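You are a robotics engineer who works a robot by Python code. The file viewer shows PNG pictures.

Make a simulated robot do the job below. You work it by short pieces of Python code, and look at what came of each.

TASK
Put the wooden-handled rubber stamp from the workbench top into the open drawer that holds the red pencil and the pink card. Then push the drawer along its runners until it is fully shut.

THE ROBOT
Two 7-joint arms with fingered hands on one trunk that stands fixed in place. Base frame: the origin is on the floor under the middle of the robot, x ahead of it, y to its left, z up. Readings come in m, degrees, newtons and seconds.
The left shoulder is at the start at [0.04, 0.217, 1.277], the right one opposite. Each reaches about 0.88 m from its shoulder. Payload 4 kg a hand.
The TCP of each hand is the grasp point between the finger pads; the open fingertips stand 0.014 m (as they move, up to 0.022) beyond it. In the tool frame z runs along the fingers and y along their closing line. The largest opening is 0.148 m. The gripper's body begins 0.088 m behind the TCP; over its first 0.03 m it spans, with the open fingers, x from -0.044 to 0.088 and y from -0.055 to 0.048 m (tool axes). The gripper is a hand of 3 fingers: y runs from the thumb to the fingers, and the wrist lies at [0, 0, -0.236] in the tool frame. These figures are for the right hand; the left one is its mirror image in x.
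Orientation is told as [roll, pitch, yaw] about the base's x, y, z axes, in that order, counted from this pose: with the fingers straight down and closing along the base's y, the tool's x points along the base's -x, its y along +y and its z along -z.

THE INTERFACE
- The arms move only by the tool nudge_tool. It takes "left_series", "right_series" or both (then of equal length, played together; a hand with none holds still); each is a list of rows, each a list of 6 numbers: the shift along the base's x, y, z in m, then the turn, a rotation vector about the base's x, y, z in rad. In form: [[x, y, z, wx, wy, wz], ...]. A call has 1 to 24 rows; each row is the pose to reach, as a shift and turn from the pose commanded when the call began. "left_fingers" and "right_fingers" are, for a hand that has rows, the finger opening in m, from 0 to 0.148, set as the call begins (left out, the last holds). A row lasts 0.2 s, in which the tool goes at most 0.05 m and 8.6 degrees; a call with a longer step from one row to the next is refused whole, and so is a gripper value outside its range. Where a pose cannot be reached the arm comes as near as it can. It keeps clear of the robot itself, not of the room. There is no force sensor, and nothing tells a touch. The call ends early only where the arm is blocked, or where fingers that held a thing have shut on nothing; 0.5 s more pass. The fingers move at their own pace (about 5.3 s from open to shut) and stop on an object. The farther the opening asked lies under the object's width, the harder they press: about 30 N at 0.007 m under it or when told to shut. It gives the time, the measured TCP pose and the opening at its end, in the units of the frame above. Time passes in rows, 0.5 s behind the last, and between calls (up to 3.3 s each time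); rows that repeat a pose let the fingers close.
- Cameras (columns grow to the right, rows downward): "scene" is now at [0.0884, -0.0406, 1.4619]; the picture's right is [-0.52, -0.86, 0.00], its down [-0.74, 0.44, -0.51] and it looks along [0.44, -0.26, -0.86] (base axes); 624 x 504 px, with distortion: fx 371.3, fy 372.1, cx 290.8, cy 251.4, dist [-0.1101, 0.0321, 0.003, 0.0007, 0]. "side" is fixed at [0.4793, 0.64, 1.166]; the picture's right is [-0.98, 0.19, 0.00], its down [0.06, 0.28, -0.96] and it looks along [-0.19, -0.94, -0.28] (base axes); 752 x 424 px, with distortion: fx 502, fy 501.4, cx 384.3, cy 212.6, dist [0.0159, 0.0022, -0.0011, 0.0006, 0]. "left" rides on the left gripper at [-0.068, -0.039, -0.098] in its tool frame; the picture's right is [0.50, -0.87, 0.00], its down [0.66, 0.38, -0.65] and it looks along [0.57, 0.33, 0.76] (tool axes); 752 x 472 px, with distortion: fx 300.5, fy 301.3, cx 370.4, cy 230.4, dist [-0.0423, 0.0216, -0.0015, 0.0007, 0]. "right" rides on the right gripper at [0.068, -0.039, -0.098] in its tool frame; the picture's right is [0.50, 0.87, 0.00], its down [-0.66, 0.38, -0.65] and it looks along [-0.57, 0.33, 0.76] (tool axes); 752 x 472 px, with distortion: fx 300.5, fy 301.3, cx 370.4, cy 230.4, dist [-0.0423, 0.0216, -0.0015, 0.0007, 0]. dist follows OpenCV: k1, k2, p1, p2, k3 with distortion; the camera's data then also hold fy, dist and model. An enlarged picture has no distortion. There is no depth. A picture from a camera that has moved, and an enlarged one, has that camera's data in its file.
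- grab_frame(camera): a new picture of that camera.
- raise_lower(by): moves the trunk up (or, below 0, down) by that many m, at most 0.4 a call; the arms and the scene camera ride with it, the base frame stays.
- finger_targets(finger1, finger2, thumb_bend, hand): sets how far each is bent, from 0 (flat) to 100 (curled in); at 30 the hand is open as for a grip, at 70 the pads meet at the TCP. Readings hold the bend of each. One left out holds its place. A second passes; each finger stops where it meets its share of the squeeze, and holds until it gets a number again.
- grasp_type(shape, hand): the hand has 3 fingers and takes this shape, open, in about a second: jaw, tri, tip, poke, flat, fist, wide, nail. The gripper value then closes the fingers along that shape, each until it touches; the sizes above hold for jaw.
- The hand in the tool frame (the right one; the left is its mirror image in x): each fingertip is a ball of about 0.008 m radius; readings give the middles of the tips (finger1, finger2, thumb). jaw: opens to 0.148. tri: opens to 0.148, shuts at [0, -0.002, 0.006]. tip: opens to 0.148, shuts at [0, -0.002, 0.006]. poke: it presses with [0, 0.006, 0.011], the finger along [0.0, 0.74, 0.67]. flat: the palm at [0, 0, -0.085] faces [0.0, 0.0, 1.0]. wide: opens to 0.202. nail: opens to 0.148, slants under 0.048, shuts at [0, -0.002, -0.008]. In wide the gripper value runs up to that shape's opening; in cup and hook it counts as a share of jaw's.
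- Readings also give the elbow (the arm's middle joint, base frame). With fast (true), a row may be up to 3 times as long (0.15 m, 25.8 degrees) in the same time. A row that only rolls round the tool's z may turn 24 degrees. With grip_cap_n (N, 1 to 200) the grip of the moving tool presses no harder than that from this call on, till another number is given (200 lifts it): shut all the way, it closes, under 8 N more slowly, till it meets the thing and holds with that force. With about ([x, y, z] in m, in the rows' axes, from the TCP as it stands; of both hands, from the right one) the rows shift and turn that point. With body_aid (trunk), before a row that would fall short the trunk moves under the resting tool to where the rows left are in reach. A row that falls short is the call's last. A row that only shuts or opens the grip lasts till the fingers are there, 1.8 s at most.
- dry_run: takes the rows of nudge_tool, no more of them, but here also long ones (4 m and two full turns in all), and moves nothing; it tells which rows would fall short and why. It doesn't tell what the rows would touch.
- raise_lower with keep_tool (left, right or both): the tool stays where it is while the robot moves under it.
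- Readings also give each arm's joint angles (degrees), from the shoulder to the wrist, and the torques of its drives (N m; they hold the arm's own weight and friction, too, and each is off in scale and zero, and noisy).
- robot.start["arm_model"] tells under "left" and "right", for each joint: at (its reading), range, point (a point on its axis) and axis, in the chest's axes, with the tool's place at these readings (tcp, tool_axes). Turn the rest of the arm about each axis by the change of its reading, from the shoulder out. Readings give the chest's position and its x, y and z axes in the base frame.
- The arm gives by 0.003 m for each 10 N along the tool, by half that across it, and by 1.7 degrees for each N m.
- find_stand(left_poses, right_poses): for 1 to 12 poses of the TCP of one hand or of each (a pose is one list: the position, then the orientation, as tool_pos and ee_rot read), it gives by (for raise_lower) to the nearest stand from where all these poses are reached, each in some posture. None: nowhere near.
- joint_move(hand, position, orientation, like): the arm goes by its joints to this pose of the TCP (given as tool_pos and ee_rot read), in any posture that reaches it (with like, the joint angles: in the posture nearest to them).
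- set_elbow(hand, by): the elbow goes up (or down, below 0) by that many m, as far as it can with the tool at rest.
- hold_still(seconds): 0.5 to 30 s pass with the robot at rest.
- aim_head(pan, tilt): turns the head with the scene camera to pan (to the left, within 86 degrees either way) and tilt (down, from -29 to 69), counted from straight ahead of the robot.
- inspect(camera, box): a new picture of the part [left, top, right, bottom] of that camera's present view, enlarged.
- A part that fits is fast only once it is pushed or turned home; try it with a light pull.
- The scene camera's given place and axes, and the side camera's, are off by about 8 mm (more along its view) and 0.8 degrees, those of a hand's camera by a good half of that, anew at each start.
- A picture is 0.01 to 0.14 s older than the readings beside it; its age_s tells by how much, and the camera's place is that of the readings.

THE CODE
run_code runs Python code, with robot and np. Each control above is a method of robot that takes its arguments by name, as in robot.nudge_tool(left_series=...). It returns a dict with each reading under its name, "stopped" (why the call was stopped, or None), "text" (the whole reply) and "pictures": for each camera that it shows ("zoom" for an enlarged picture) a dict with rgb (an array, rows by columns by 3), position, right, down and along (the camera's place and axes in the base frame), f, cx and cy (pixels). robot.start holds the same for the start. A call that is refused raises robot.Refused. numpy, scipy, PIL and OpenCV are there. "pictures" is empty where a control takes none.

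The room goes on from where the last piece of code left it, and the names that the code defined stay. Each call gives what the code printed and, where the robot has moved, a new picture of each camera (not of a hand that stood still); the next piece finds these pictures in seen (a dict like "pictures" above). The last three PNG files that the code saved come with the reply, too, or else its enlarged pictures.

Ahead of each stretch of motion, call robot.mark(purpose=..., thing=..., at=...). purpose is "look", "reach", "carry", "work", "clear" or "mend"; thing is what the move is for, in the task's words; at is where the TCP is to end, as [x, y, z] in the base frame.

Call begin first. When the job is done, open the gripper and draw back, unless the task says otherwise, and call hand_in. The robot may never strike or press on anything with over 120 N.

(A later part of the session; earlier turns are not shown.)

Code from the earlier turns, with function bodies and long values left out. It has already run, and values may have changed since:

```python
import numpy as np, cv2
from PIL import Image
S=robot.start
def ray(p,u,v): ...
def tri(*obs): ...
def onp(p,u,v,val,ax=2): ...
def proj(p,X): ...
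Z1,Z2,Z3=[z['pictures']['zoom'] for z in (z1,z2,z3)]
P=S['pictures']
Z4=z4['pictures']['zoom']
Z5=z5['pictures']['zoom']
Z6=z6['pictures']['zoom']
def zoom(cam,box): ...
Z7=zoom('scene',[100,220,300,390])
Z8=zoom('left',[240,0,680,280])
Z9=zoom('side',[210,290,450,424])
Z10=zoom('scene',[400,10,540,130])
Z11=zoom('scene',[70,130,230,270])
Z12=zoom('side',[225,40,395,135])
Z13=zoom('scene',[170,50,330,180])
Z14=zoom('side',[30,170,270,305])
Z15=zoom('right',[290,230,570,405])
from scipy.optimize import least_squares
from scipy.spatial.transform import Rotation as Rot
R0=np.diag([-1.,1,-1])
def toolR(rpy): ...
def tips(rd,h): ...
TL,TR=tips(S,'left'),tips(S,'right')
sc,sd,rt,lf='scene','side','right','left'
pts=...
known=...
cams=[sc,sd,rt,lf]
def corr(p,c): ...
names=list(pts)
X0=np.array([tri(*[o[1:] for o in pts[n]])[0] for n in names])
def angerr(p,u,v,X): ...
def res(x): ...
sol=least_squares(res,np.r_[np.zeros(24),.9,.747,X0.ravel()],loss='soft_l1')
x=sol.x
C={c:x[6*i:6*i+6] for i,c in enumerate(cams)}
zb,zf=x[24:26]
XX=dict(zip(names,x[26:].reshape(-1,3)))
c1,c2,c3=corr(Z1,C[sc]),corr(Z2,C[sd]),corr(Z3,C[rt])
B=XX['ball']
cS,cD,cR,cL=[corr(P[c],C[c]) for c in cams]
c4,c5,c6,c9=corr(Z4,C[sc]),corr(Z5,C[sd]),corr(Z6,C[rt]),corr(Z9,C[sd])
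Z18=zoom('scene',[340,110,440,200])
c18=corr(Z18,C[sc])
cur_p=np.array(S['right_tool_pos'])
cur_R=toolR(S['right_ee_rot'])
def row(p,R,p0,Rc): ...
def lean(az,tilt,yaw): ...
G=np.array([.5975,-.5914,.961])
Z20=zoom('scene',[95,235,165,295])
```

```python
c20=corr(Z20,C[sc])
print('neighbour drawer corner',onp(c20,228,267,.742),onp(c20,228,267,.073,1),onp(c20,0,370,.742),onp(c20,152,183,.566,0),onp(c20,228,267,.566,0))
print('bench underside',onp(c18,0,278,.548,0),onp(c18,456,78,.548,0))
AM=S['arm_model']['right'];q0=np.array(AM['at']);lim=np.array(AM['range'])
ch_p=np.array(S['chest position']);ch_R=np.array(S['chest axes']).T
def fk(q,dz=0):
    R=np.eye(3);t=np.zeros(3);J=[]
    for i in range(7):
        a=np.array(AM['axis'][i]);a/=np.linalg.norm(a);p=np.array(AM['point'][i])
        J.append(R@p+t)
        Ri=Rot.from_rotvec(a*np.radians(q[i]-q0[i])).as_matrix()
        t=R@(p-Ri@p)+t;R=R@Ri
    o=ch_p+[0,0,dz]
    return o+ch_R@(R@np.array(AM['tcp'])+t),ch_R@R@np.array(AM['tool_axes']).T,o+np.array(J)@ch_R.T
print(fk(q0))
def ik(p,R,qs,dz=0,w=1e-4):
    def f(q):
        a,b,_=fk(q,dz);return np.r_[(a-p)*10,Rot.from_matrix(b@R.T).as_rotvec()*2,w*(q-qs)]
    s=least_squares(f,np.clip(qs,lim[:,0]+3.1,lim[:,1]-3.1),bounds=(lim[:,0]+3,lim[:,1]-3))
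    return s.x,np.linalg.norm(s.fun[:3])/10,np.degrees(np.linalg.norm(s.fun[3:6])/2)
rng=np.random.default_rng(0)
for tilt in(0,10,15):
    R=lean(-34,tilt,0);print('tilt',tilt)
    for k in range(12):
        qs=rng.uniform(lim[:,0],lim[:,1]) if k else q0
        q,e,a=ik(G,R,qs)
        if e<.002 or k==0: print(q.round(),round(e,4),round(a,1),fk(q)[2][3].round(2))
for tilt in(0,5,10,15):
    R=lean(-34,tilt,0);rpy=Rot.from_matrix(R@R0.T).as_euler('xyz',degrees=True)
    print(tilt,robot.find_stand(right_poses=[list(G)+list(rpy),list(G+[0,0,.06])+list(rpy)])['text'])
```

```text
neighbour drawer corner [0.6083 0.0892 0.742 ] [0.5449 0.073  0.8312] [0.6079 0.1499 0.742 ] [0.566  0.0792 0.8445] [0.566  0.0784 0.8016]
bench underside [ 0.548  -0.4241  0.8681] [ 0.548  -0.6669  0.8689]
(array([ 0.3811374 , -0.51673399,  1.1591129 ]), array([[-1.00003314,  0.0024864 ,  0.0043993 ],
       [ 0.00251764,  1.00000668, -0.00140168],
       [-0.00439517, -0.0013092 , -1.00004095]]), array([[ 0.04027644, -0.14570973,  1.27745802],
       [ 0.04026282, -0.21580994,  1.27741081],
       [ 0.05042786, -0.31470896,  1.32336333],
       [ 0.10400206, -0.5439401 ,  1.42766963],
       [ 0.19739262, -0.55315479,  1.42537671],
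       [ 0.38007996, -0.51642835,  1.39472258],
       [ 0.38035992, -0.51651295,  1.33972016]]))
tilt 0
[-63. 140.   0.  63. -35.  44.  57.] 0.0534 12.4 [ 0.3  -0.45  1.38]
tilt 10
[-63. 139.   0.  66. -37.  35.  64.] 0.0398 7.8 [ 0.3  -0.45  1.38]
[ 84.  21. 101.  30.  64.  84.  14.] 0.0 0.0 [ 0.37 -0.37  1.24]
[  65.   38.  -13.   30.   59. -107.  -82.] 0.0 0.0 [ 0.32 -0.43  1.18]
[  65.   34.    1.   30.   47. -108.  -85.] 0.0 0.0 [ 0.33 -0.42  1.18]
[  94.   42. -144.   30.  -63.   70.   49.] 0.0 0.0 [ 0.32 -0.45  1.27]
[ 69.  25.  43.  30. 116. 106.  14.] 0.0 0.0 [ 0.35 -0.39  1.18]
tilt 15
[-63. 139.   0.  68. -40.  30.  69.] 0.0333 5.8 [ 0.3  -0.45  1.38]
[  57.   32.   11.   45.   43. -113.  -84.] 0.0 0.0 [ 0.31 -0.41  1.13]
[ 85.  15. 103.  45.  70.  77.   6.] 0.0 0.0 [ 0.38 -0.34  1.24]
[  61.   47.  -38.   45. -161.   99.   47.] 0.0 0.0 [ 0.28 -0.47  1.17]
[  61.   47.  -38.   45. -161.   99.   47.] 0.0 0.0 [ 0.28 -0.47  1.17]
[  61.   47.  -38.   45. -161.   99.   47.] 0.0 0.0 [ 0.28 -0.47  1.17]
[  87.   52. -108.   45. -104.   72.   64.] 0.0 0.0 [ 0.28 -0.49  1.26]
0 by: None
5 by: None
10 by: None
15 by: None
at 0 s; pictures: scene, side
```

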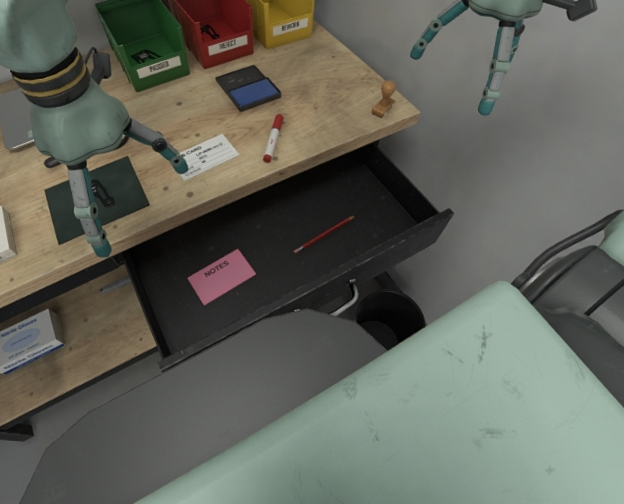

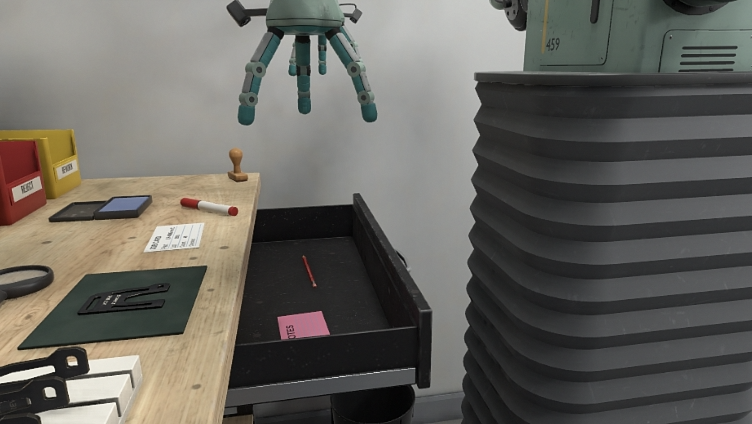

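```python
def rpy(R): return list(Rot.from_matrix(R@R0.T).as_euler('xyz',degrees=True))
for tilt in(15,18,22,30):
    R=lean(-34,tilt,-4)
    print(tilt,robot.find_stand(right_poses=[list(G)+rpy(R)])['text'],robot.find_stand(right_poses=[list(G-.1*R[:,2])+rpy(R)])['text'])
Rg=lean(-34,15,-4);PG=G-.10*Rg[:,2];print(PG)
for q3 in(-20,-40,-60,-80,-100,-120):
    def f(q):
        a,b,_=fk(q);return np.r_[(a-PG)*10,Rot.from_matrix(b@Rg.T).as_rotvec()*2,.01*(q[2]-q3)]
    s=least_squares(f,[70,50,q3,55,-130,90,55]);q=s.x
    path=np.array([fk(q0+(q-q0)*t)[0] for t in np.linspace(0,1,11)])
    tl=[np.degrees(np.arccos(-fk(q0+(q-q0)*t)[1][2,2]/1.0001)) for t in np.linspace(0,1,11)]
    d=(path[-1]-path[0]);d/=np.linalg.norm(d)
    dev=np.linalg.norm(np.cross(path-path[0],d),axis=1).max()
    print(q.round(),'elbow',fk(q)[2][3].round(2),'dev',dev.round(3),'len',np.linalg.norm(np.diff(path,axis=0),axis=1).sum().round(3),'minz',path[:,2].min().round(3),'mid',path[5].round(3),'tilt',round(max(tl)))
    qq=q
    for nm,p,R in[('grasp',G,Rg),('over',[.44,-.49,.99],lean(0,15,30)),('place',[.44,-.49,.81],lean(0,15,30)),('up',[.40,-.48,.92],lean(0,20,30)),('back',[.27,-.40,.90],lean(0,40,30)),('push0',[.27,-.39,.79],lean(0,55,30)),('push1',[.42,-.39,.79],lean(0,55,30)),('push2',[.56,-.39,.79],lean(0,55,30))]:
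        qq,e,a=ik(np.array(p),R,qq)
        if q3 in(-60,-100):print('    ',nm,qq.round(),round(e,4),fk(qq)[2][3].round(2))
```

```text
15 by: -0.1 by: 0.0
18 by: -0.1 by: 0.0
22 by: -0.1 by: 0.0
30 by: -0.1 by: 0.0
[ 0.57604293 -0.57692702  1.05759258]
[  61.   48.  -20.   61. -187.  130.   35.] elbow [ 0.28 -0.48  1.18] dev 0.146 len 0.408 minz 1.036 mid [ 0.404 -0.67   1.081] tilt 15
[  67.   54.  -40.   61. -165.  118.   49.] elbow [ 0.26 -0.5   1.21] dev 0.139 len 0.4 minz 1.027 mid [ 0.398 -0.654  1.067] tilt 15
[  75.   58.  -60.   61. -148.  108.   58.] elbow [ 0.25 -0.51  1.24] dev 0.138 len 0.404 minz 1.016 mid [ 0.393 -0.642  1.052] tilt 15
     grasp [  67.   51.  -56.   45. -145.   92.   57.] 0.0 [ 0.28 -0.48  1.19]
     over [  54.   81.  -60.  106. -128.   85.   60.] 0.0 [ 0.11 -0.57  1.24]
     place [  35.   70.  -63.   91. -131.   60.   68.] 0.0 [ 0.14 -0.55  1.16]
     up [  36.   87.  -61.  114. -132.   61.   79.] 0.0 [ 0.08 -0.58  1.25]
     back [ 104.  118. -144.  139. -161.   43.   92.] 0.0203 [-0.1  -0.55  1.22]
     push0 [  88.  100. -144.  121. -161.   12.  114.] 0.0724 [-0.01 -0.58  1.25]
     push1 [ -21.   23.   11.  107. -161.   40.   44.] 0.0 [-0.05 -0.36  0.95]
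     push2 [   4.   17.   11.   87. -161.   47.   30.] 0.0006 [ 0.09 -0.33  0.93]
[  86.   60.  -80.   61. -134.   99.   65.] elbow [ 0.25 -0.52  1.27] dev 0.141 len 0.419 minz 1.0 mid [ 0.389 -0.629  1.034] tilt 15
[  96.   60. -100.   61. -120.   90.   70.] elbow [ 0.25 -0.52  1.29] dev 0.146 len 0.442 minz 0.981 mid [ 0.387 -0.611  1.013] tilt 15
     grasp [  82.   53.  -96.   45. -114.   77.   67.] 0.0 [ 0.28 -0.49  1.24]
     over [  85.   82.  -95.  106. -122.   78.   64.] 0.0 [ 0.12 -0.57  1.27]
     place [  61.   72.  -99.   91. -123.   48.   78.] 0.0 [ 0.16 -0.55  1.2 ]
     up [  67.   87.  -94.  114. -131.   58.   81.] 0.0 [ 0.08 -0.58  1.26]
     back [ 104.  118. -144.  139. -161.   43.   92.] 0.0203 [-0.1  -0.55  1.22]
     push0 [  88.  100. -144.  121. -161.   12.  114.] 0.0724 [-0.01 -0.58  1.25]
     push1 [ -21.   23.   11.  107. -161.   40.   44.] 0.0 [-0.05 -0.36  0.95]
     push2 [   4.   17.   11.   87. -161.   47.   30.] 0.0006 [ 0.09 -0.33  0.93]
[ 106.   58. -120.   61. -107.   81.   73.] elbow [ 0.25 -0.51  1.32] dev 0.157 len 0.478 minz 0.958 mid [ 0.387 -0.587  0.987] tilt 16
at 0 s; pictures: scene, side
```

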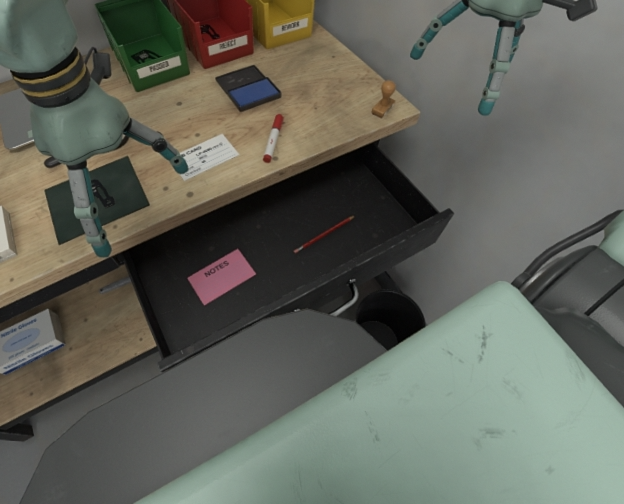

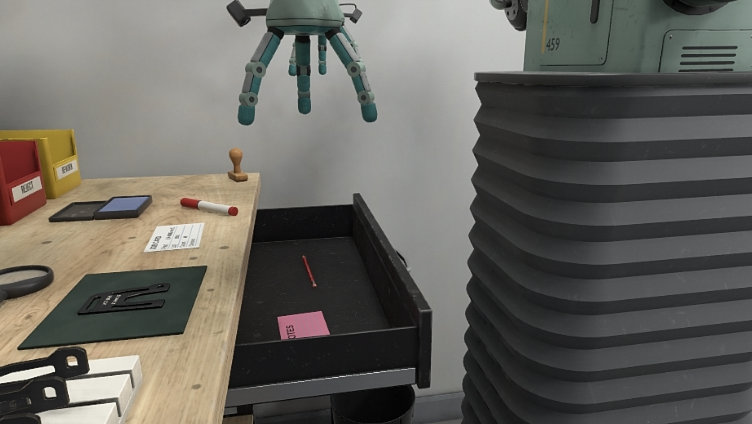

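```python
print(robot.dry_run(right_series=[row(G,Rg,cur_p,cur_R)])['text'])
def jac(q):
    p,R,_=fk(q);J=np.zeros((6,7))
    for i in range(7):
        d=q.copy();d[i]+=.01;a,b,_=fk(d);J[:3,i]=(a-p)/np.radians(.01);J[3:,i]=Rot.from_matrix(b@R.T).as_rotvec()/np.radians(.01)
    return J
def ik3(p,R,q3,qs):
    def f(q):
        a,b,_=fk(q);return np.r_[(a-p)*10,Rot.from_matrix(b@R.T).as_rotvec()*2,.01*(q[2]-q3)]
    s=least_squares(f,qs);return s.x,np.linalg.norm(s.fun)
for az,tilt,y in[(0,20,-.37),(0,35,-.37),(0,50,-.37),(25,35,-.36),(25,55,-.36),(-20,50,-.40)]:
    print('az,tilt,y',az,tilt,y)
    for xx,zz in((.28,.89),(.28,.8),(.42,.8),(.555,.8)):
        out=[]
        for q3 in(-20,-60,-100):
            q,e=ik3(np.array([xx,y,zz]),lean(az,tilt,30+az),q3,[30,60,q3,100,-140,50,70]);out.append(str(q.round().astype(int))+('!' if e>.01 else ''))
        print('  ',xx,zz,*out)
```

```text
right hand would fall short: row 1 (row 1: joint 1 at its end (1 is at the shoulder); short by 0.034 m and 2.0 degrees; another posture of the arm reaches the last pose; with body_aid the robot looks for a place from which the rows are in reach)
right fingertips at the last pose, as now bent (base frame): [[0.531, -0.546, 0.935], [0.669, -0.554, 0.967], [0.589, -0.671, 0.967]]
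az,tilt,y 0 20 -0.37
   0.28 0.89 [ -22   84  -20  142 -168   73  107] [  15   87  -60  142 -170   69  113] [  54   88 -100  142 -171   68  116]
   0.28 0.8 [ -23   65  -20  129 -174   72   91] [   6   77  -60  129 -178   64  115] [  41   78 -100  129 -182   60  127]
   0.42 0.8 [   4   48  -20  110 -170   89   63] [  27   64  -60  110 -159   69   92] [  57   66 -100  110 -156   57  112]
   0.555 0.8 [  25   34  -20   82 -173   93   45] [  42   49  -60   82 -149   71   73] [  65   52 -100   82 -133   51   93]
az,tilt,y 0 35 -0.37
   0.28 0.89 [ -40   87  -20  144 -203   64  133] [  -1   89  -60  144 -205   65  136] [  38   89 -100  144 -206   65  137]
   0.28 0.8 [ -35   65  -20  129 -197   56  113] [  -6   77  -60  129 -211   59  137] [  29   78 -100  129 -217   62  148]
   0.42 0.8 [  -7   51  -20  114 -175   65   81] [  18   67  -60  114 -181   56  114] [  49   69 -100  114 -188   53  135]
   0.555 0.8 [  16   37  -20   91 -170   71   59] [  34   53  -60   91 -162   54   93] [  60   56 -100   91 -163   42  121]
az,tilt,y 0 50 -0.37
   0.28 0.89 [ -49   79  -20  140 -234   64  145] [ -14   85  -60  140 -240   70  151] [  24   86 -100  140 -243   73  153]
   0.28 0.8 [ -42   59  -20  124 -228   45  137] [ -15   73  -60  124 -243   62  155] [  19   74 -100  124 -248   73  161]
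   0.42 0.8 [ -16   50  -20  113 -193   44  103] [   9   66  -60  113 -213   50  139] [  39   68 -100  113 -222   58  157]
   0.555 0.8 [   7   38  -20   93 -174   47   75] [  26   54  -60   93 -188   41  120] [  52   57 -100   93 -201   42  153]
az,tilt,y 25 35 -0.36
   0.28 0.89 [ -59  114  -20  137 -235   48  170] [  -1   95  -60  137 -197   33  130] [  42   95 -100  137 -189   33  121]
   0.28 0.8 [ -36   73  -20  123 -178   30   97] [  -5   82  -60  123 -201   31  128] [  31   83 -100  123 -212   33  140]
   0.42 0.8 [  -6   57  -20  108 -145   51   48] [  19   70  -60  108 -151   33   81] [  50   72 -100  108 -167   26  110]
   0.555 0.8 [  18   41  -20   83 -144   66   24] [  36   55  -60   83 -127   41   49] [  60   57 -100   83 -121   22   71]
az,tilt,y 25 55 -0.36
   0.28 0.89 [ -60   96  -20  128 -268   51  180] [ -16   92  -60  128 -266   44  180] [  25   92 -100  128 -265   42  180]
   0.28 0.8 [-43  67 -20 112 -83 -18  16] [-15  78 -60 112 -73 -38  25] [  19   79 -100  112  -68  -48   30]
   0.42 0.8 [ -16   57  -20  102 -300  -13  232] [   8   70  -60  102 -245   15  177] [  39   72 -100  102 -257   28  190]
   0.555 0.8 [   9   43  -20   81 -113   33   14] [ 27  57 -60  81 -99   7  36] [  51   59 -100   81 -439  -13  402]
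az,tilt,y -20 50 -0.4
   0.28 0.89 [ -41   68  -20  143 -230   84  133] [ -10   79  -60  143 -238   94  144] [  26   80 -100  143 -242   99  149]
   0.28 0.8 [ -38   52  -20  126 -230   66  132] [ -12   68  -60  126 -240   83  150] [  20   70 -100  126 -244   94  158]
   0.42 0.8 [ -13   44  -20  114 -209   66  110] [  10   61  -60  114 -216   74  139] [  40   64 -100  114 -219   80  156]
   0.555 0.8 [   9   34  -20   93 -199   62   94] [  28   50  -60   93 -199   63  128] [  53   53 -100   93 -199   64  153]
at 0 s; pictures: scene, side
```

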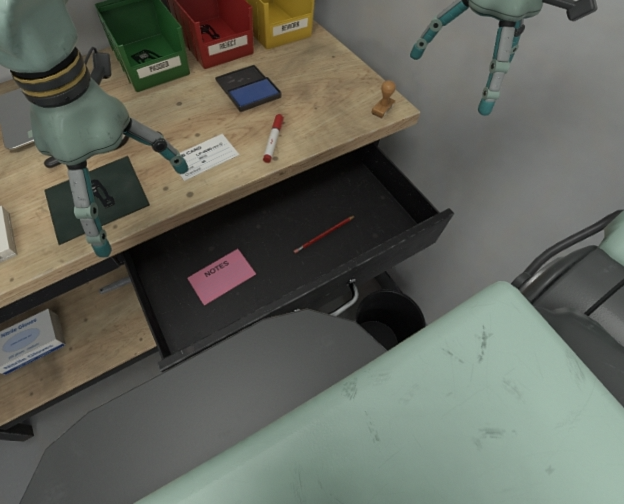

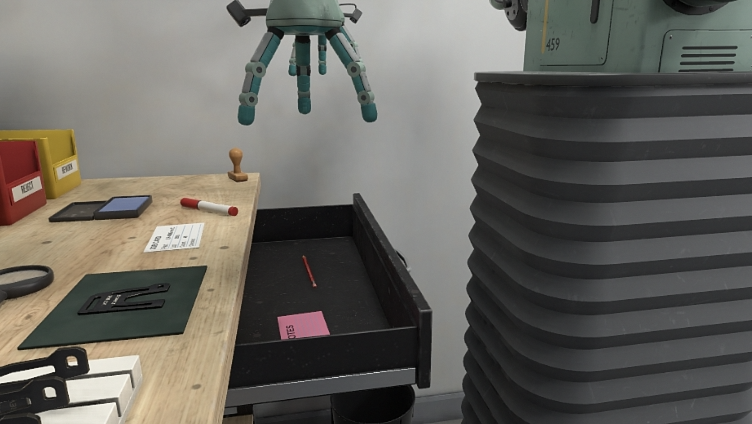

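```python
print('wall',onp(cD,440,421,0))
FT=np.array(S['right_fingertips'])
for back in(.10,.12):
  PG=G-back*Rg[:,2]
  for q3 in(-55,-70):
    q,e=ik3(PG,Rg,q3,[70,50,q3,55,-130,90,55])
    ps=[fk(q0+(q-q0)*t) for t in np.linspace(0,1,21)]
    tp=np.array([p+FT@R.T for p,R,_ in ps])
    print(back,q.round(),'min TCP z',min(p[0][2] for p in ps).round(3),'end',PG.round(3),'tip z',tp[...,2].min().round(3),'clear',(np.linalg.norm(tp-G,axis=2).min()-.028).round(3))
for az,tilt,y in[(0,55,-.37),(10,58,-.37)]:
    print('az,tilt,y',az,tilt,y)
    for xx,zz in((.26,.89),(.28,.8),(.42,.8),(.555,.8)):
        out=[]
        for q3 in(-20,-60,-100):
            q,e=ik3(np.array([xx,y,zz]),lean(az,tilt,30+az),q3,[0,60,q3,100,-20,-50,0]);out.append(str(q.round().astype(int))+('!' if e>.01 else ''))
        print('  ',xx,zz,*out)
```

```text
wall [ 0.0174 -0.7447  0.    ]
0.1 [  73.   57.  -55.   61. -152.  110.   56.] min TCP z 1.018 end [ 0.576 -0.577  1.058] tip z 1.0 clear 0.044
0.1 [  80.   59.  -70.   61. -141.  103.   62.] min TCP z 1.008 end [ 0.576 -0.577  1.058] tip z 0.993 clear 0.038
0.12 [  75.   58.  -55.   63. -154.  114.   55.] min TCP z 1.031 end [ 0.572 -0.574  1.077] tip z 1.014 clear 0.059
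0.12 [  82.   60.  -70.   63. -142.  107.   61.] min TCP z 1.021 end [ 0.572 -0.574  1.077] tip z 1.007 clear 0.052
az,tilt,y 0 55 -0.37
   0.26 0.89 [-56  76 -20 138 -34 -65   6] [-22  84 -60 138 -33 -76  18] [  15   84 -100  138  -32  -81   23]
   0.28 0.8 [-43  56 -20 121 -38 -42 -12] [-17  71 -60 121 -38 -64  14] [  16   73 -100  121  -34  -77   27]
   0.42 0.8 [-18  49 -20 111  -2 -38 -48] [  6  65 -60 111 -18 -50  -6] [  36   67 -100  111  -20  -61   15]
   0.555 0.8 [  5  38 -20  92  22 -38 -78] [ 24  54 -60  92  -1 -38 -29] [  50   56 -100   92  -11  -45    5]
az,tilt,y 10 58 -0.37
   0.26 0.89 [-109  144  -20  132   23 -169  115] [-24  87 -60 132 -50 -66  24] [  15   88 -100  132  -49  -69   25]
   0.28 0.8 [-44  60 -20 115 -61 -32   3] [-18  73 -60 115 -56 -55  21] [  15   75 -100  115  -50  -67   31]
   0.42 0.8 [-19  53 -20 106  -8 -21 -53] [  5  67 -60 106 -38 -36   1] [  35   69 -100  106  -39  -49   20]
   0.555 0.8 [   5   41  -20   87   40  -25 -105] [ 23  56 -60  87 -15 -21 -29] [  48   58 -100   87  -34  -32   14]
at 0 s; pictures: none, as the robot has not moved
```

```python
def bright(p,name,g=.5):
    Image.fromarray((255*(p['rgb']/255.)**g).astype(np.uint8)).save(name)
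Z22=zoom('side',[400,375,490,424]);bright(Z22,'a.png',.7)
Z23=zoom('right',[180,0,400,150]);bright(Z23,'b.png',.6)
Z24=zoom('scene',[330,200,520,360]);bright(Z24,'c.png',.7)
```

```text
at 0 s; pictures: a.png, b.png, c.png
```

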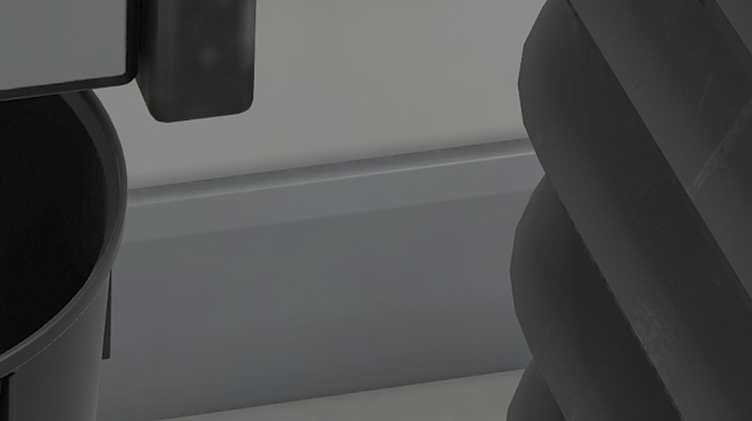

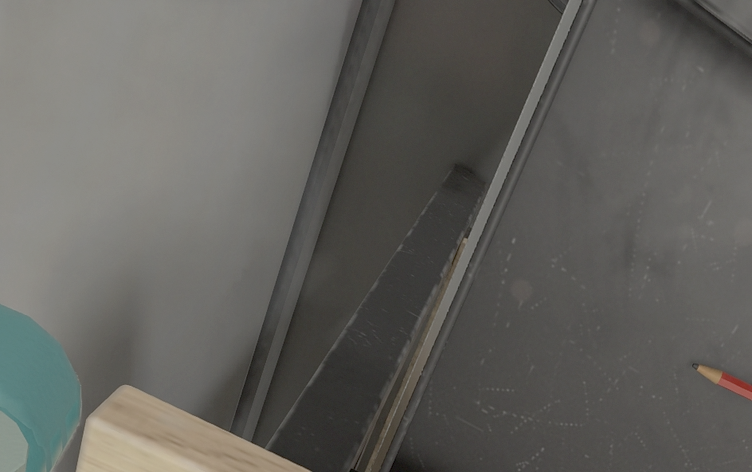

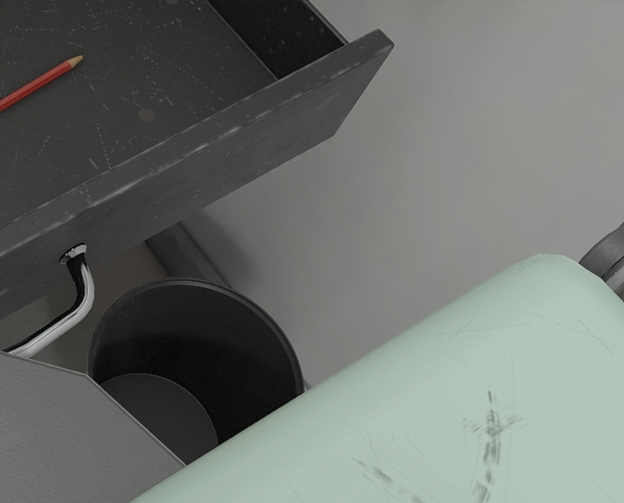

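```python
c22,c23,c24=corr(Z22,C[sd]),corr(Z23,C[rt]),corr(Z24,C[sc])
print('skirting foot',onp(c22,170,419,0),onp(c22,520,370,0),onp(c23,396,0,0),onp(c23,252,440,0),onp(c24,146,242,0),onp(c24,170,276,0))
print('skirting top',onp(c22,130,189,-.745,1),onp(c23,362,0,.1),onp(c23,231,430,.1),onp(c24,180,222,.1),onp(c24,232,287,.1))
print('bench corner',onp(c23,86,420,zb),onp(c23,76,470,zb))
```

```text
skirting foot [ 0.0874 -0.7409  0.    ] [-0.0609 -0.7407  0.    ] [ 0.498  -0.7376  0.    ] [ 1.0688 -0.7372  0.    ] [ 0.5189 -0.7427 -0.    ] [ 0.458  -0.7399  0.    ]
skirting top [ 0.1047 -0.745   0.108 ] [ 0.5004 -0.7526  0.1   ] [ 1.0088 -0.7505  0.1   ] [ 0.4912 -0.7538  0.1   ] [ 0.3792 -0.7542  0.1   ]
bench corner [ 0.5517 -0.6696  0.9023] [ 0.5759 -0.6696  0.9023]
at 0 s; pictures: none, as the robot has not moved
```

```python
from scipy.spatial.transform import Slerp
def mixR(A,B,t): return Slerp([0,1],Rot.from_matrix([A,B]))(t).as_matrix()
PG=G-.09*Rg[:,2]
for via in([.39,-.52,1.03],[.42,-.50,1.04],[.40,-.45,1.04],[.40,-.58,1.04],[.34,-.55,1.02],[.34,-.58,.98],[.39,-.52,.95],[.45,-.42,1.05]):
    r=robot.dry_run(right_series=[row(via,Rg,cur_p,cur_R),row(PG,Rg,cur_p,cur_R),row(G,Rg,cur_p,cur_R)])
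    print(via,r['text'].split('\n')[0][:170])
# self-motion at the start pose
q=q0.copy();p0_,R0_,_=fk(q0)
for i in range(14):
    J=jac(q);n=np.linalg.svd(J)[2][-1]
    if fk(q+n)[2][3][2]>fk(q)[2][3][2]: n=-n
    q=least_squares(lambda z:np.r_[(fk(z)[0]-p0_)*10,Rot.from_matrix(fk(z)[1]@R0_.T).as_rotvec()*2,1e-4*(z-q-n*12)],q+n*12).x
    print(q.round(),fk(q)[2][3].round(3))
```

```text
[0.39, -0.52, 1.03] right hand would fall short: row 3 (row 3: joint 1 at its end (1 is at the shoulder); short by 0.042 m and 0.0 degrees; another posture of the arm reaches the last pose; 
[0.42, -0.5, 1.04] right hand would fall short: row 3 (row 3: joint 1 at its end (1 is at the shoulder); short by 0.042 m and 0.0 degrees; another posture of the arm reaches the last pose; 
[0.4, -0.45, 1.04] right hand would fall short: row 3 (row 3: joint 1 at its end (1 is at the shoulder); short by 0.041 m and 0.0 degrees; another posture of the arm reaches the last pose; 
[0.4, -0.58, 1.04] right hand would fall short: row 3 (row 3: joint 1 at its end (1 is at the shoulder); short by 0.042 m and 0.0 degrees; another posture of the arm reaches the last pose; 
[0.34, -0.55, 1.02] every row is in reach
[0.34, -0.58, 0.98] every row is in reach
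[0.39, -0.52, 0.95] right hand would fall short: row 3 (row 3: joint 1 at its end (1 is at the shoulder); short by 0.041 m and 0.0 degrees; another posture of the arm reaches the last pose; 
[0.45, -0.42, 1.05] right hand would fall short: row 3 (row 3: joint 1 at its end (1 is at the shoulder); short by 0.041 m and 0.0 degrees; another posture of the arm reaches the last pose; 
[ -14.  112.   14.   99. -102.  103.   71.] [ 0.103 -0.553  1.406]
[ -18.  108.   21.   99. -108.  109.   70.] [ 0.104 -0.56   1.387]
[ -22.  105.   29.   99. -113.  114.   68.] [ 0.106 -0.564  1.37 ]
[ -27.  103.   37.   99. -117.  119.   67.] [ 0.108 -0.567  1.356]
[ -33.  102.   45.   99. -121.  123.   65.] [ 0.11  -0.569  1.345]
[ -40.  101.   53.   99. -125.  126.   63.] [ 0.112 -0.57   1.335]
[ -47.  100.   62.   99. -128.  129.   62.] [ 0.115 -0.571  1.327]
[ -54.   99.   71.   99. -130.  132.   60.] [ 0.117 -0.572  1.32 ]
[ -62.   99.   79.   99. -133.  135.   58.] [ 0.119 -0.572  1.313]
[ -69.   99.   88.   99. -136.  137.   57.] [ 0.121 -0.572  1.307]
[ -76.   99.   96.   99. -139.  140.   55.] [ 0.123 -0.572  1.301]
[ -83.   99.  104.   99. -142.  143.   53.] [ 0.125 -0.572  1.295]
[ -90.   99.  113.   99. -145.  146.   50.] [ 0.128 -0.572  1.289]
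[ -97.  100.  121.   99. -149.  150.   47.] [ 0.13  -0.571  1.282]
at 0 s; pictures: scene, side
```

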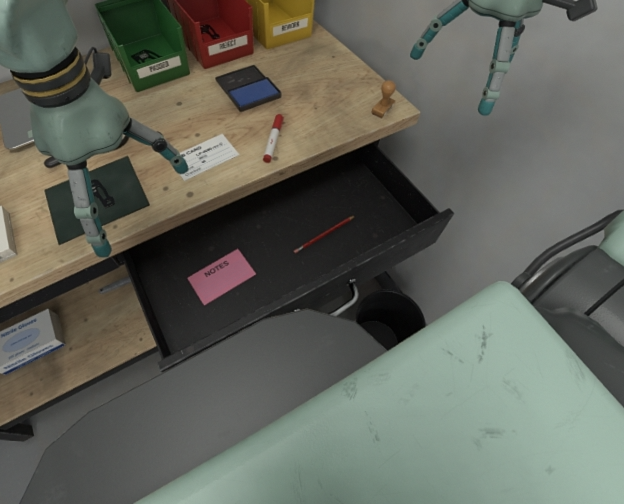

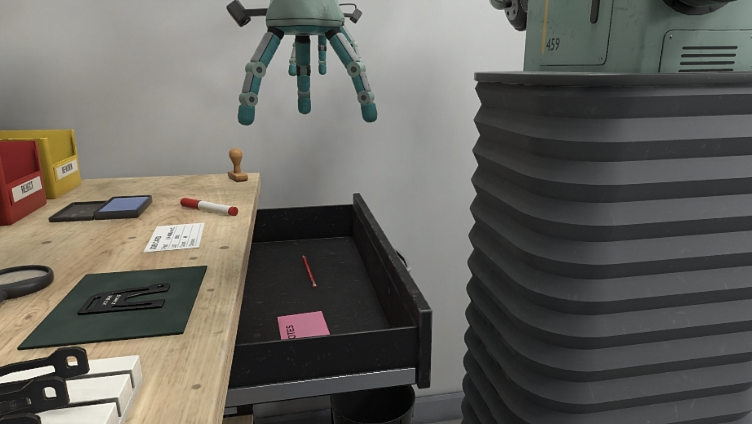

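```python
from math import comb
def bez(cp,t):
    cp=np.array(cp,float);n=len(cp)-1
    return sum(comb(n,i)*(1-t)**(n-i)*t**i*cp[i] for i in range(n+1))
def ease(n,a=.25):
    u=(np.arange(n)+.5)/n;v=np.minimum(1,np.minimum(u,1-u)/a);return np.cumsum(v)/v.sum()
def curve(cp,n,a=.25):
    ts=np.linspace(0,1,400);pp=np.array([bez(cp,t) for t in ts]);s=np.r_[0,np.cumsum(np.linalg.norm(np.diff(pp,axis=0),axis=1))]
    e=np.clip(ease(n,a),0,1);return np.array([bez(cp,np.interp(k*s[-1],s,ts)) for k in e]),e,s[-1]
def sm(t): t=min(1,max(0,t));return t*t*(3-2*t)
PG=G-.075*Rg[:,2];print(PG)
for c1_,c2_,fr in[([.385,-.53,1.03],[.37,-.55,1.03],.35),([.36,-.53,1.03],[.35,-.55,1.03],.35),([.35,-.54,1.03],[.32,-.56,1.03],.35),([.33,-.54,1.03],[.30,-.56,1.03],.35),([.32,-.54,1.02],[.27,-.56,1.02],.35),([.36,-.56,1.03],[.35,-.59,1.03],.35),([.385,-.56,1.03],[.37,-.59,1.03],.35)]:
    pp,e,L=curve([cur_p,c1_,c2_,PG],18)
    rows=[row(p,mixR(cur_R,Rg,min(1,k/fr)),cur_p,cur_R) for p,k in zip(pp,e)]
    r=robot.dry_run(right_series=rows+[row(G,Rg,cur_p,cur_R)])
    print(c1_,c2_,round(L,3),pp[:,0].min().round(3),r['text'].split('\n')[0][:110])
```

```text
[ 0.5814072  -0.58054527  1.03344444]
[0.385, -0.53, 1.03] [0.37, -0.55, 1.03] 0.301 0.386 right hand would fall short: row 19 (row 19: joint 1 at its end (1 is at the shoulder); short by 0.042 m and 0
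[0.36, -0.53, 1.03] [0.35, -0.55, 1.03] 0.318 0.374 every row is in reach
[0.35, -0.54, 1.03] [0.32, -0.56, 1.03] 0.334 0.363 every row is in reach
[0.33, -0.54, 1.03] [0.3, -0.56, 1.03] 0.353 0.349 every row is in reach
[0.32, -0.54, 1.02] [0.27, -0.56, 1.02] 0.378 0.339 every row is in reach
[0.36, -0.56, 1.03] [0.35, -0.59, 1.03] 0.323 0.373 every row is in reach
[0.385, -0.56, 1.03] [0.37, -0.59, 1.03] 0.306 0.386 right hand would fall short: row 19 (row 19: joint 1 at its end (1 is at the shoulder); short by 0.042 m and 0
at 0 s; pictures: scene, side
```

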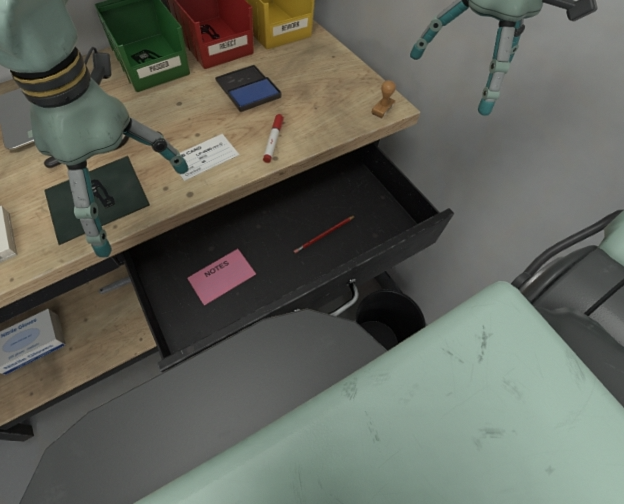

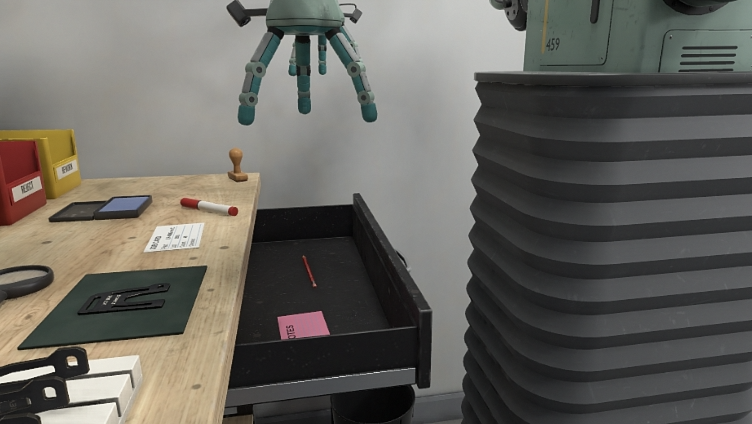

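```python
cmd_p,cmd_R=cur_p.copy(),R0.copy()
def show(r):
    print('stopped',r['stopped'],'t',r['time_s'])
    for k in('tool_pos','ee_rot','width','bend','fingertips','joint angles','joint torques','elbow'): print(' ',k,r['right_'+k])
    print('  chest',r['chest position'],'cmd',cmd_p.round(4),np.round(rpy(cmd_R),1))
def go(ps,Rs,**kw):
    global cmd_p,cmd_R,last
    rows=[[float(v) for v in row(p,R,cmd_p,cmd_R)] for p,R in zip(ps,Rs)]
    last=robot.nudge_tool(right_series=rows,**kw)
    cmd_p,cmd_R=np.array(ps[-1],float),Rs[-1]
    show(last)
    if last['stopped']: print(last['text'])
    return last
def dry(ps,Rs): return robot.dry_run(right_series=[[float(v) for v in row(p,R,cmd_p,cmd_R)] for p,R in zip(ps,Rs)])['text'].split('\n')[0]
pp,e,L=curve([cmd_p,[.345,-.54,1.03],[.315,-.56,1.03],PG],18)
Rs=[mixR(cmd_R,Rg,min(1,k/.35)) for k in e]
Rp=lean(0,15,30)
t=dry(list(pp)+[G,G+[-.005,.003,.04],[.44,-.49,.99],[.44,-.49,.81]],Rs+[Rg,Rg,Rp,Rp]);print(t)
if t.startswith('every'):
    robot.mark(purpose='reach',thing='wooden-handled rubber stamp',at=[float(v) for v in G])
    r=go(pp,Rs,right_fingers=.065)
```

```text
every row is in reach
stopped None t 4.9
  tool_pos [0.5797, -0.5785, 1.033]
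  ee_rot [-7.6, -13.2, -3.3]
  width 0.0652
  bend [52.0, 52.0, 52.0]
  fingertips [[0.0353, 0.0205, 0.0054], [-0.0345, 0.0197, 0.0058], [-0.0001, -0.0411, 0.0058]]
  joint angles [72.3, 58.6, -58.9, 62.7, -147.1, 104.8, 61.0]
  joint torques [16.26, 5.49, 5.99, 2.14, -0.19, -0.11, 0.07]
  elbow [0.2478, -0.514, 1.2265]
  chest [0.0063, -0.0019, 1.2748] cmd [ 0.5814 -0.5805  1.0334] [ -7.6 -13.   -3.1]
at 5 s; pictures: scene, right, side
```

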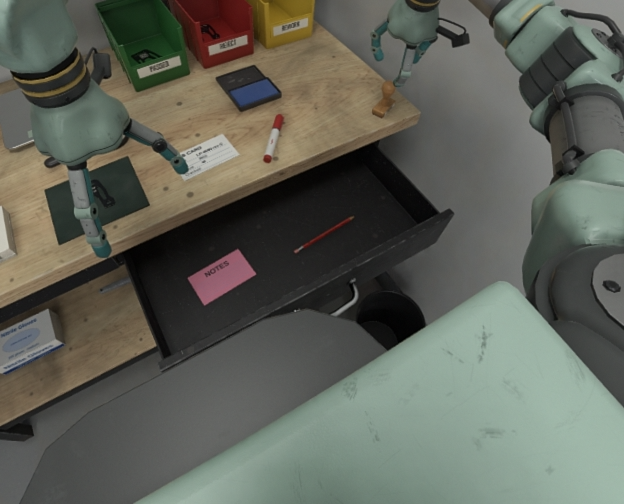

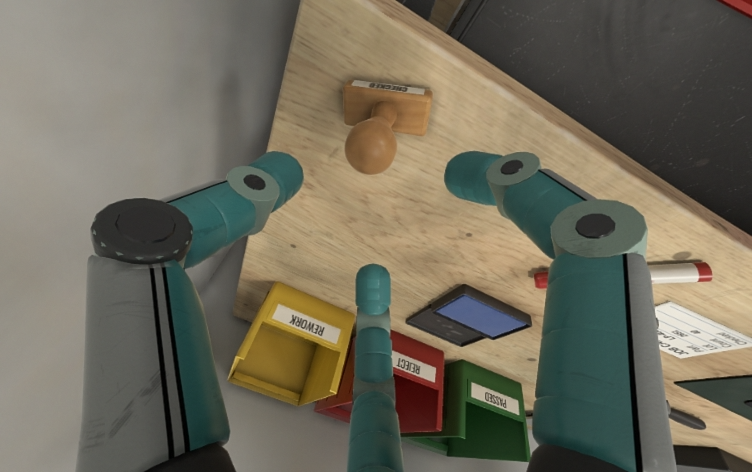

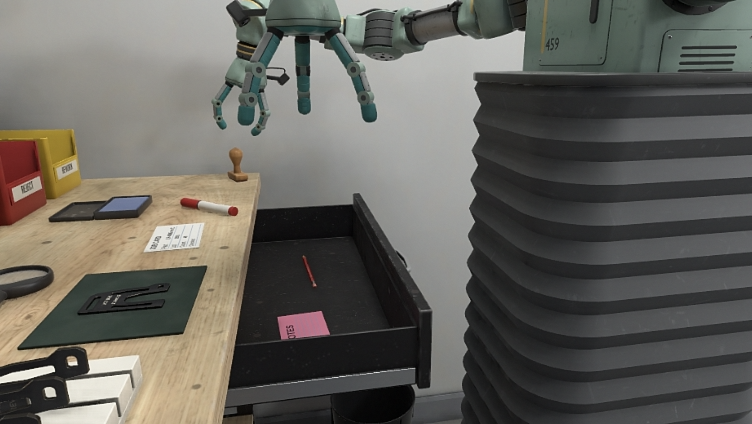

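```python
Rs0=toolR(S['right_ee_rot'])
def corrR(p,rd):
    M=toolR(rd['right_ee_rot'])@Rs0.T
    return corr(p,np.r_[M@C[rt][:3],M@C[rt][3:]])
A1=zoom('right',[240,60,500,220]);A2=zoom('side',[195,75,295,190]);A3=zoom('scene',[350,10,460,125])
rdA=last;T=tips(last,'right')
for Z,c in((A1,corrR(A1,last)),(A2,corr(A2,C[sd])),(A3,corr(A3,C[sc]))):
    print(proj(c,B).round(),[proj(c,t).round() for t in T],c['f'])
```

```text
[381. 263.] [array([662., 344.]), array([397., 626.]), array([148., 341.])] 856.6
[342. 288.] [array([411., 209.]), array([297., 185.]), array([368., 174.])] 1837.2
[235. 346.] [array([269., 324.]), array([201., 221.]), array([338., 227.])] 1432.7
at 5 s; pictures: 068_zoom.png, 069_zoom.png, 070_zoom.png
```

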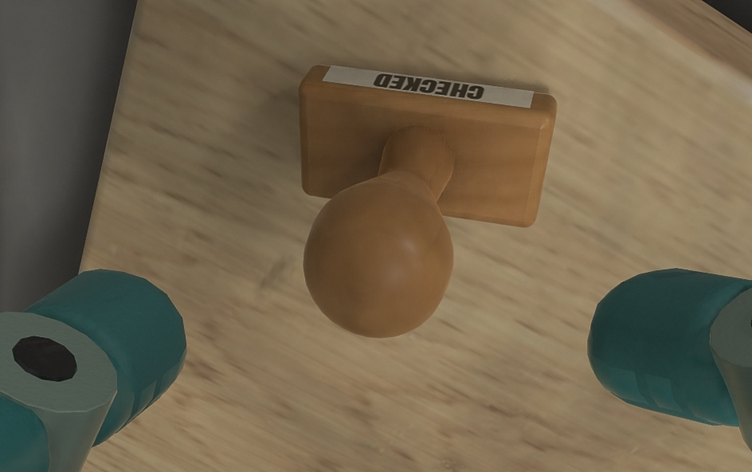

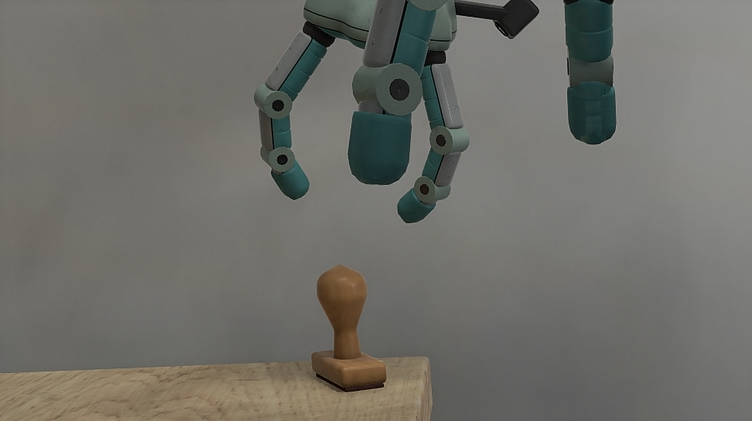

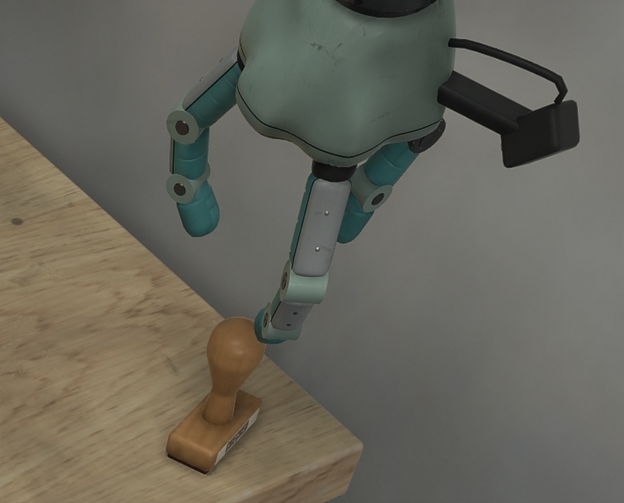

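```python
a1,a2,a3=corrR(A1,rdA),corr(A2,C[sd]),corr(A3,C[sc])
Bn,err=tri((a1,378.5,261),(a1,378.5,261),(a2,342,288),(a3,236,347));print(Bn,err)
mp,mR=np.array(rdA['right_tool_pos']),toolR(rdA['right_ee_rot'])
print('camera housing in tool',mR.T@(tri((a2,518,18),(a3,541,133))[0]-mp))
print('PIP f2',mR.T@(tri((a2,273,101),(a3,185,124))[0]-mp),'DIP f2',mR.T@(tri((a2,278,157),(a3,183,186))[0]-mp))
tgt=Bn-.004*Rg[:,2]
Gc=cmd_p+(tgt-mp);print(tgt,Gc)
e=ease(8,.35);ps=[cmd_p+(Gc-cmd_p)*k for k in e]
t=dry(ps,[Rg]*8);print(t)
if t.startswith('every'):
    robot.mark(purpose='reach',thing='wooden-handled rubber stamp',at=[float(v) for v in tgt])
    r=go(ps,[Rg]*8)
    off=np.array(r['right_tool_pos'])-tgt;print('off',off)
    if not r['stopped'] and np.linalg.norm(off)<.003:
        r=go([cmd_p],[Rg],right_fingers=0.0,grip_cap_n=12)
    A4=zoom('side',[195,115,295,195])
```

```text
[ 0.5973 -0.592   0.9626] [0.0002, 0.0002, 0.0004, 0.0006]
camera housing in tool [ 0.07657429 -0.04737128 -0.11376494]
PIP f2 [-0.05113767  0.0333847  -0.04540948] DIP f2 [-0.04533582  0.02884391 -0.01135878]
[ 0.59644172 -0.59142108  0.9664637 ] [ 0.59814891 -0.59346635  0.96690814]
every row is in reach
stopped None t 6.9
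  tool_pos [0.5957, -0.5916, 0.967]
  ee_rot [-7.5, -13.1, -3.3]
  width 0.0652
  bend [52.0, 52.0, 52.0]
  fingertips [[0.0353, 0.0205, 0.0054], [-0.0345, 0.0197, 0.0058], [-0.0001, -0.0411, 0.0058]]
  joint angles [66.8, 53.3, -56.5, 51.0, -144.9, 94.1, 59.8]
  joint torques [15.67, 6.12, 5.31, 1.84, -0.14, -0.22, 0.07]
  elbow [0.2634, -0.4944, 1.1973]
  chest [0.0065, -0.0019, 1.2748] cmd [ 0.5981 -0.5935  0.9669] [ -7.6 -13.   -3.1]
off [-0.00074172 -0.00017892  0.0005363 ]
stopped None t 9.0
  tool_pos [0.5957, -0.5918, 0.9668]
  ee_rot [-7.6, -13.2, -3.3]
  width 0.0274
  bend [64.0, 64.0, 62.0]
  fingertips [[0.0164, 0.0085, 0.0055], [-0.0168, 0.0088, 0.0054], [-0.0003, -0.0228, 0.005]]
  joint angles [66.8, 53.3, -56.5, 51.1, -144.9, 94.0, 59.9]
  joint torques [16.85, 6.36, 5.55, 2.27, -0.1, -0.22, -0.06]
  elbow [0.2679, -0.491, 1.1989]
  chest [0.0065, -0.0019, 1.2748] cmd [ 0.5981 -0.5935  0.9669] [ -7.6 -13.   -3.1]
at 9 s; pictures: scene, right, side, 074_zoom.png
```

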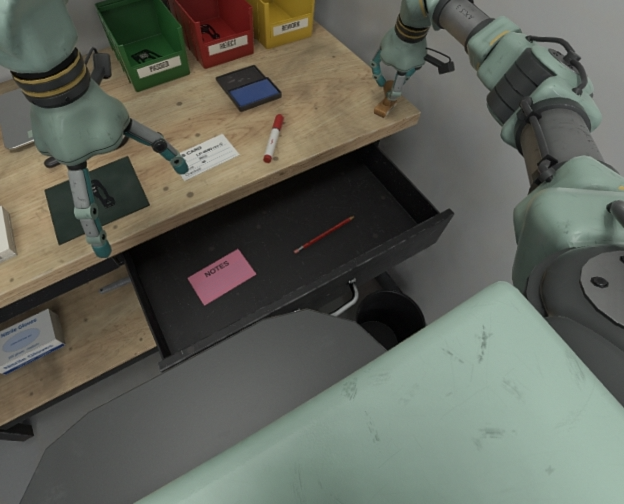

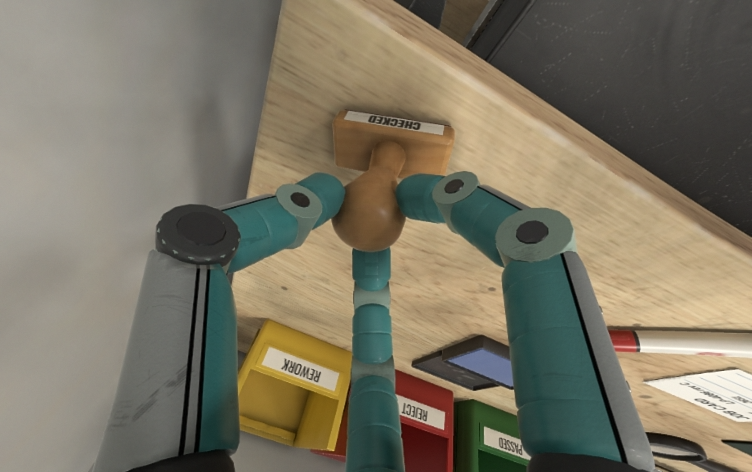

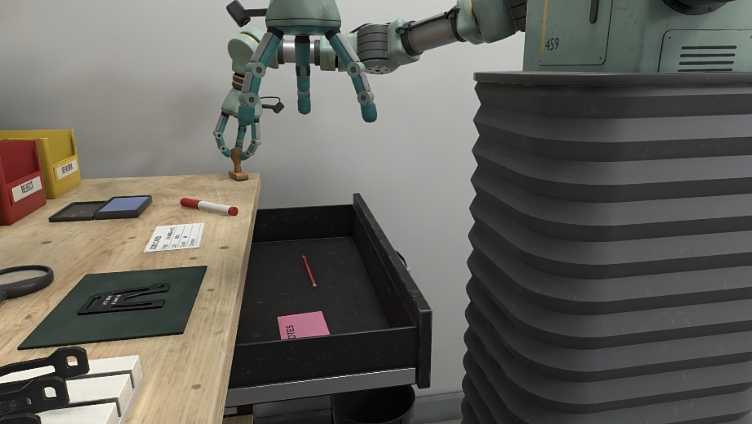

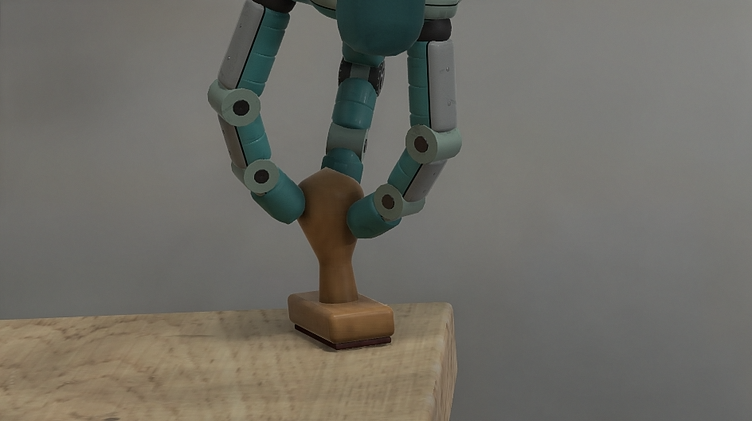

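```python
rdG=last;HG=zoom('right',[300,90,490,260])
PL=np.array([.435,-.494,.838])
pp,e,L=curve([cmd_p,cmd_p+[-.01,.005,.075],[.44,-.50,1.08],[.432,-.494,.97],PL],22)
Rs=[mixR(Rg,Rp,sm((k-.05)/.7)) for k in e]
print(L);print(pp.round(3))
t=dry(pp,Rs);print(t)
if t.startswith('every'):
    robot.mark(purpose='carry',thing='wooden-handled rubber stamp',at=[.433,-.492,.815])
    r=go(pp,Rs)
    H1=zoom('right',[300,90,490,260]);A5=zoom('side',[265,165,365,255])
```

```text
0.3637584497207574
[[ 0.598 -0.593  0.969]
 [ 0.597 -0.593  0.975]
 [ 0.593 -0.591  0.984]
 [ 0.586 -0.587  0.995]
 [ 0.575 -0.58   1.008]
 [ 0.559 -0.57   1.019]
 [ 0.541 -0.56   1.026]
 [ 0.522 -0.549  1.029]
 [ 0.503 -0.537  1.028]
 [ 0.486 -0.527  1.021]
 [ 0.47  -0.517  1.009]
 [ 0.457 -0.509  0.993]
 [ 0.448 -0.504  0.974]
 [ 0.442 -0.5    0.953]
 [ 0.438 -0.497  0.932]
 [ 0.436 -0.496  0.91 ]
 [ 0.435 -0.495  0.888]
 [ 0.435 -0.494  0.87 ]
 [ 0.435 -0.494  0.856]
 [ 0.435 -0.494  0.846]
 [ 0.435 -0.494  0.84 ]
 [ 0.435 -0.494  0.838]]
every row is in reach
stopped None t 13.8
  tool_pos [0.4318, -0.4926, 0.8396]
  ee_rot [-7.5, -13.0, 31.0]
  width 0.0274
  bend [64.0, 64.0, 62.0]
  fingertips [[0.0164, 0.0085, 0.0055], [-0.0168, 0.0088, 0.0054], [-0.0003, -0.0228, 0.005]]
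  joint angles [34.1, 74.3, -59.9, 97.4, -131.5, 63.3, 68.8]
  joint torques [8.92, 12.61, 6.42, 0.86, -0.24, -0.26, -0.16]
  elbow [0.1231, -0.5604, 1.1847]
  chest [0.0046, -0.0015, 1.2762] cmd [ 0.435 -0.494  0.838] [ -7.6 -13.   30.9]
at 14 s; pictures: scene, right, side, 076_zoom.png, 079_zoom.png, 080_zoom.png
```

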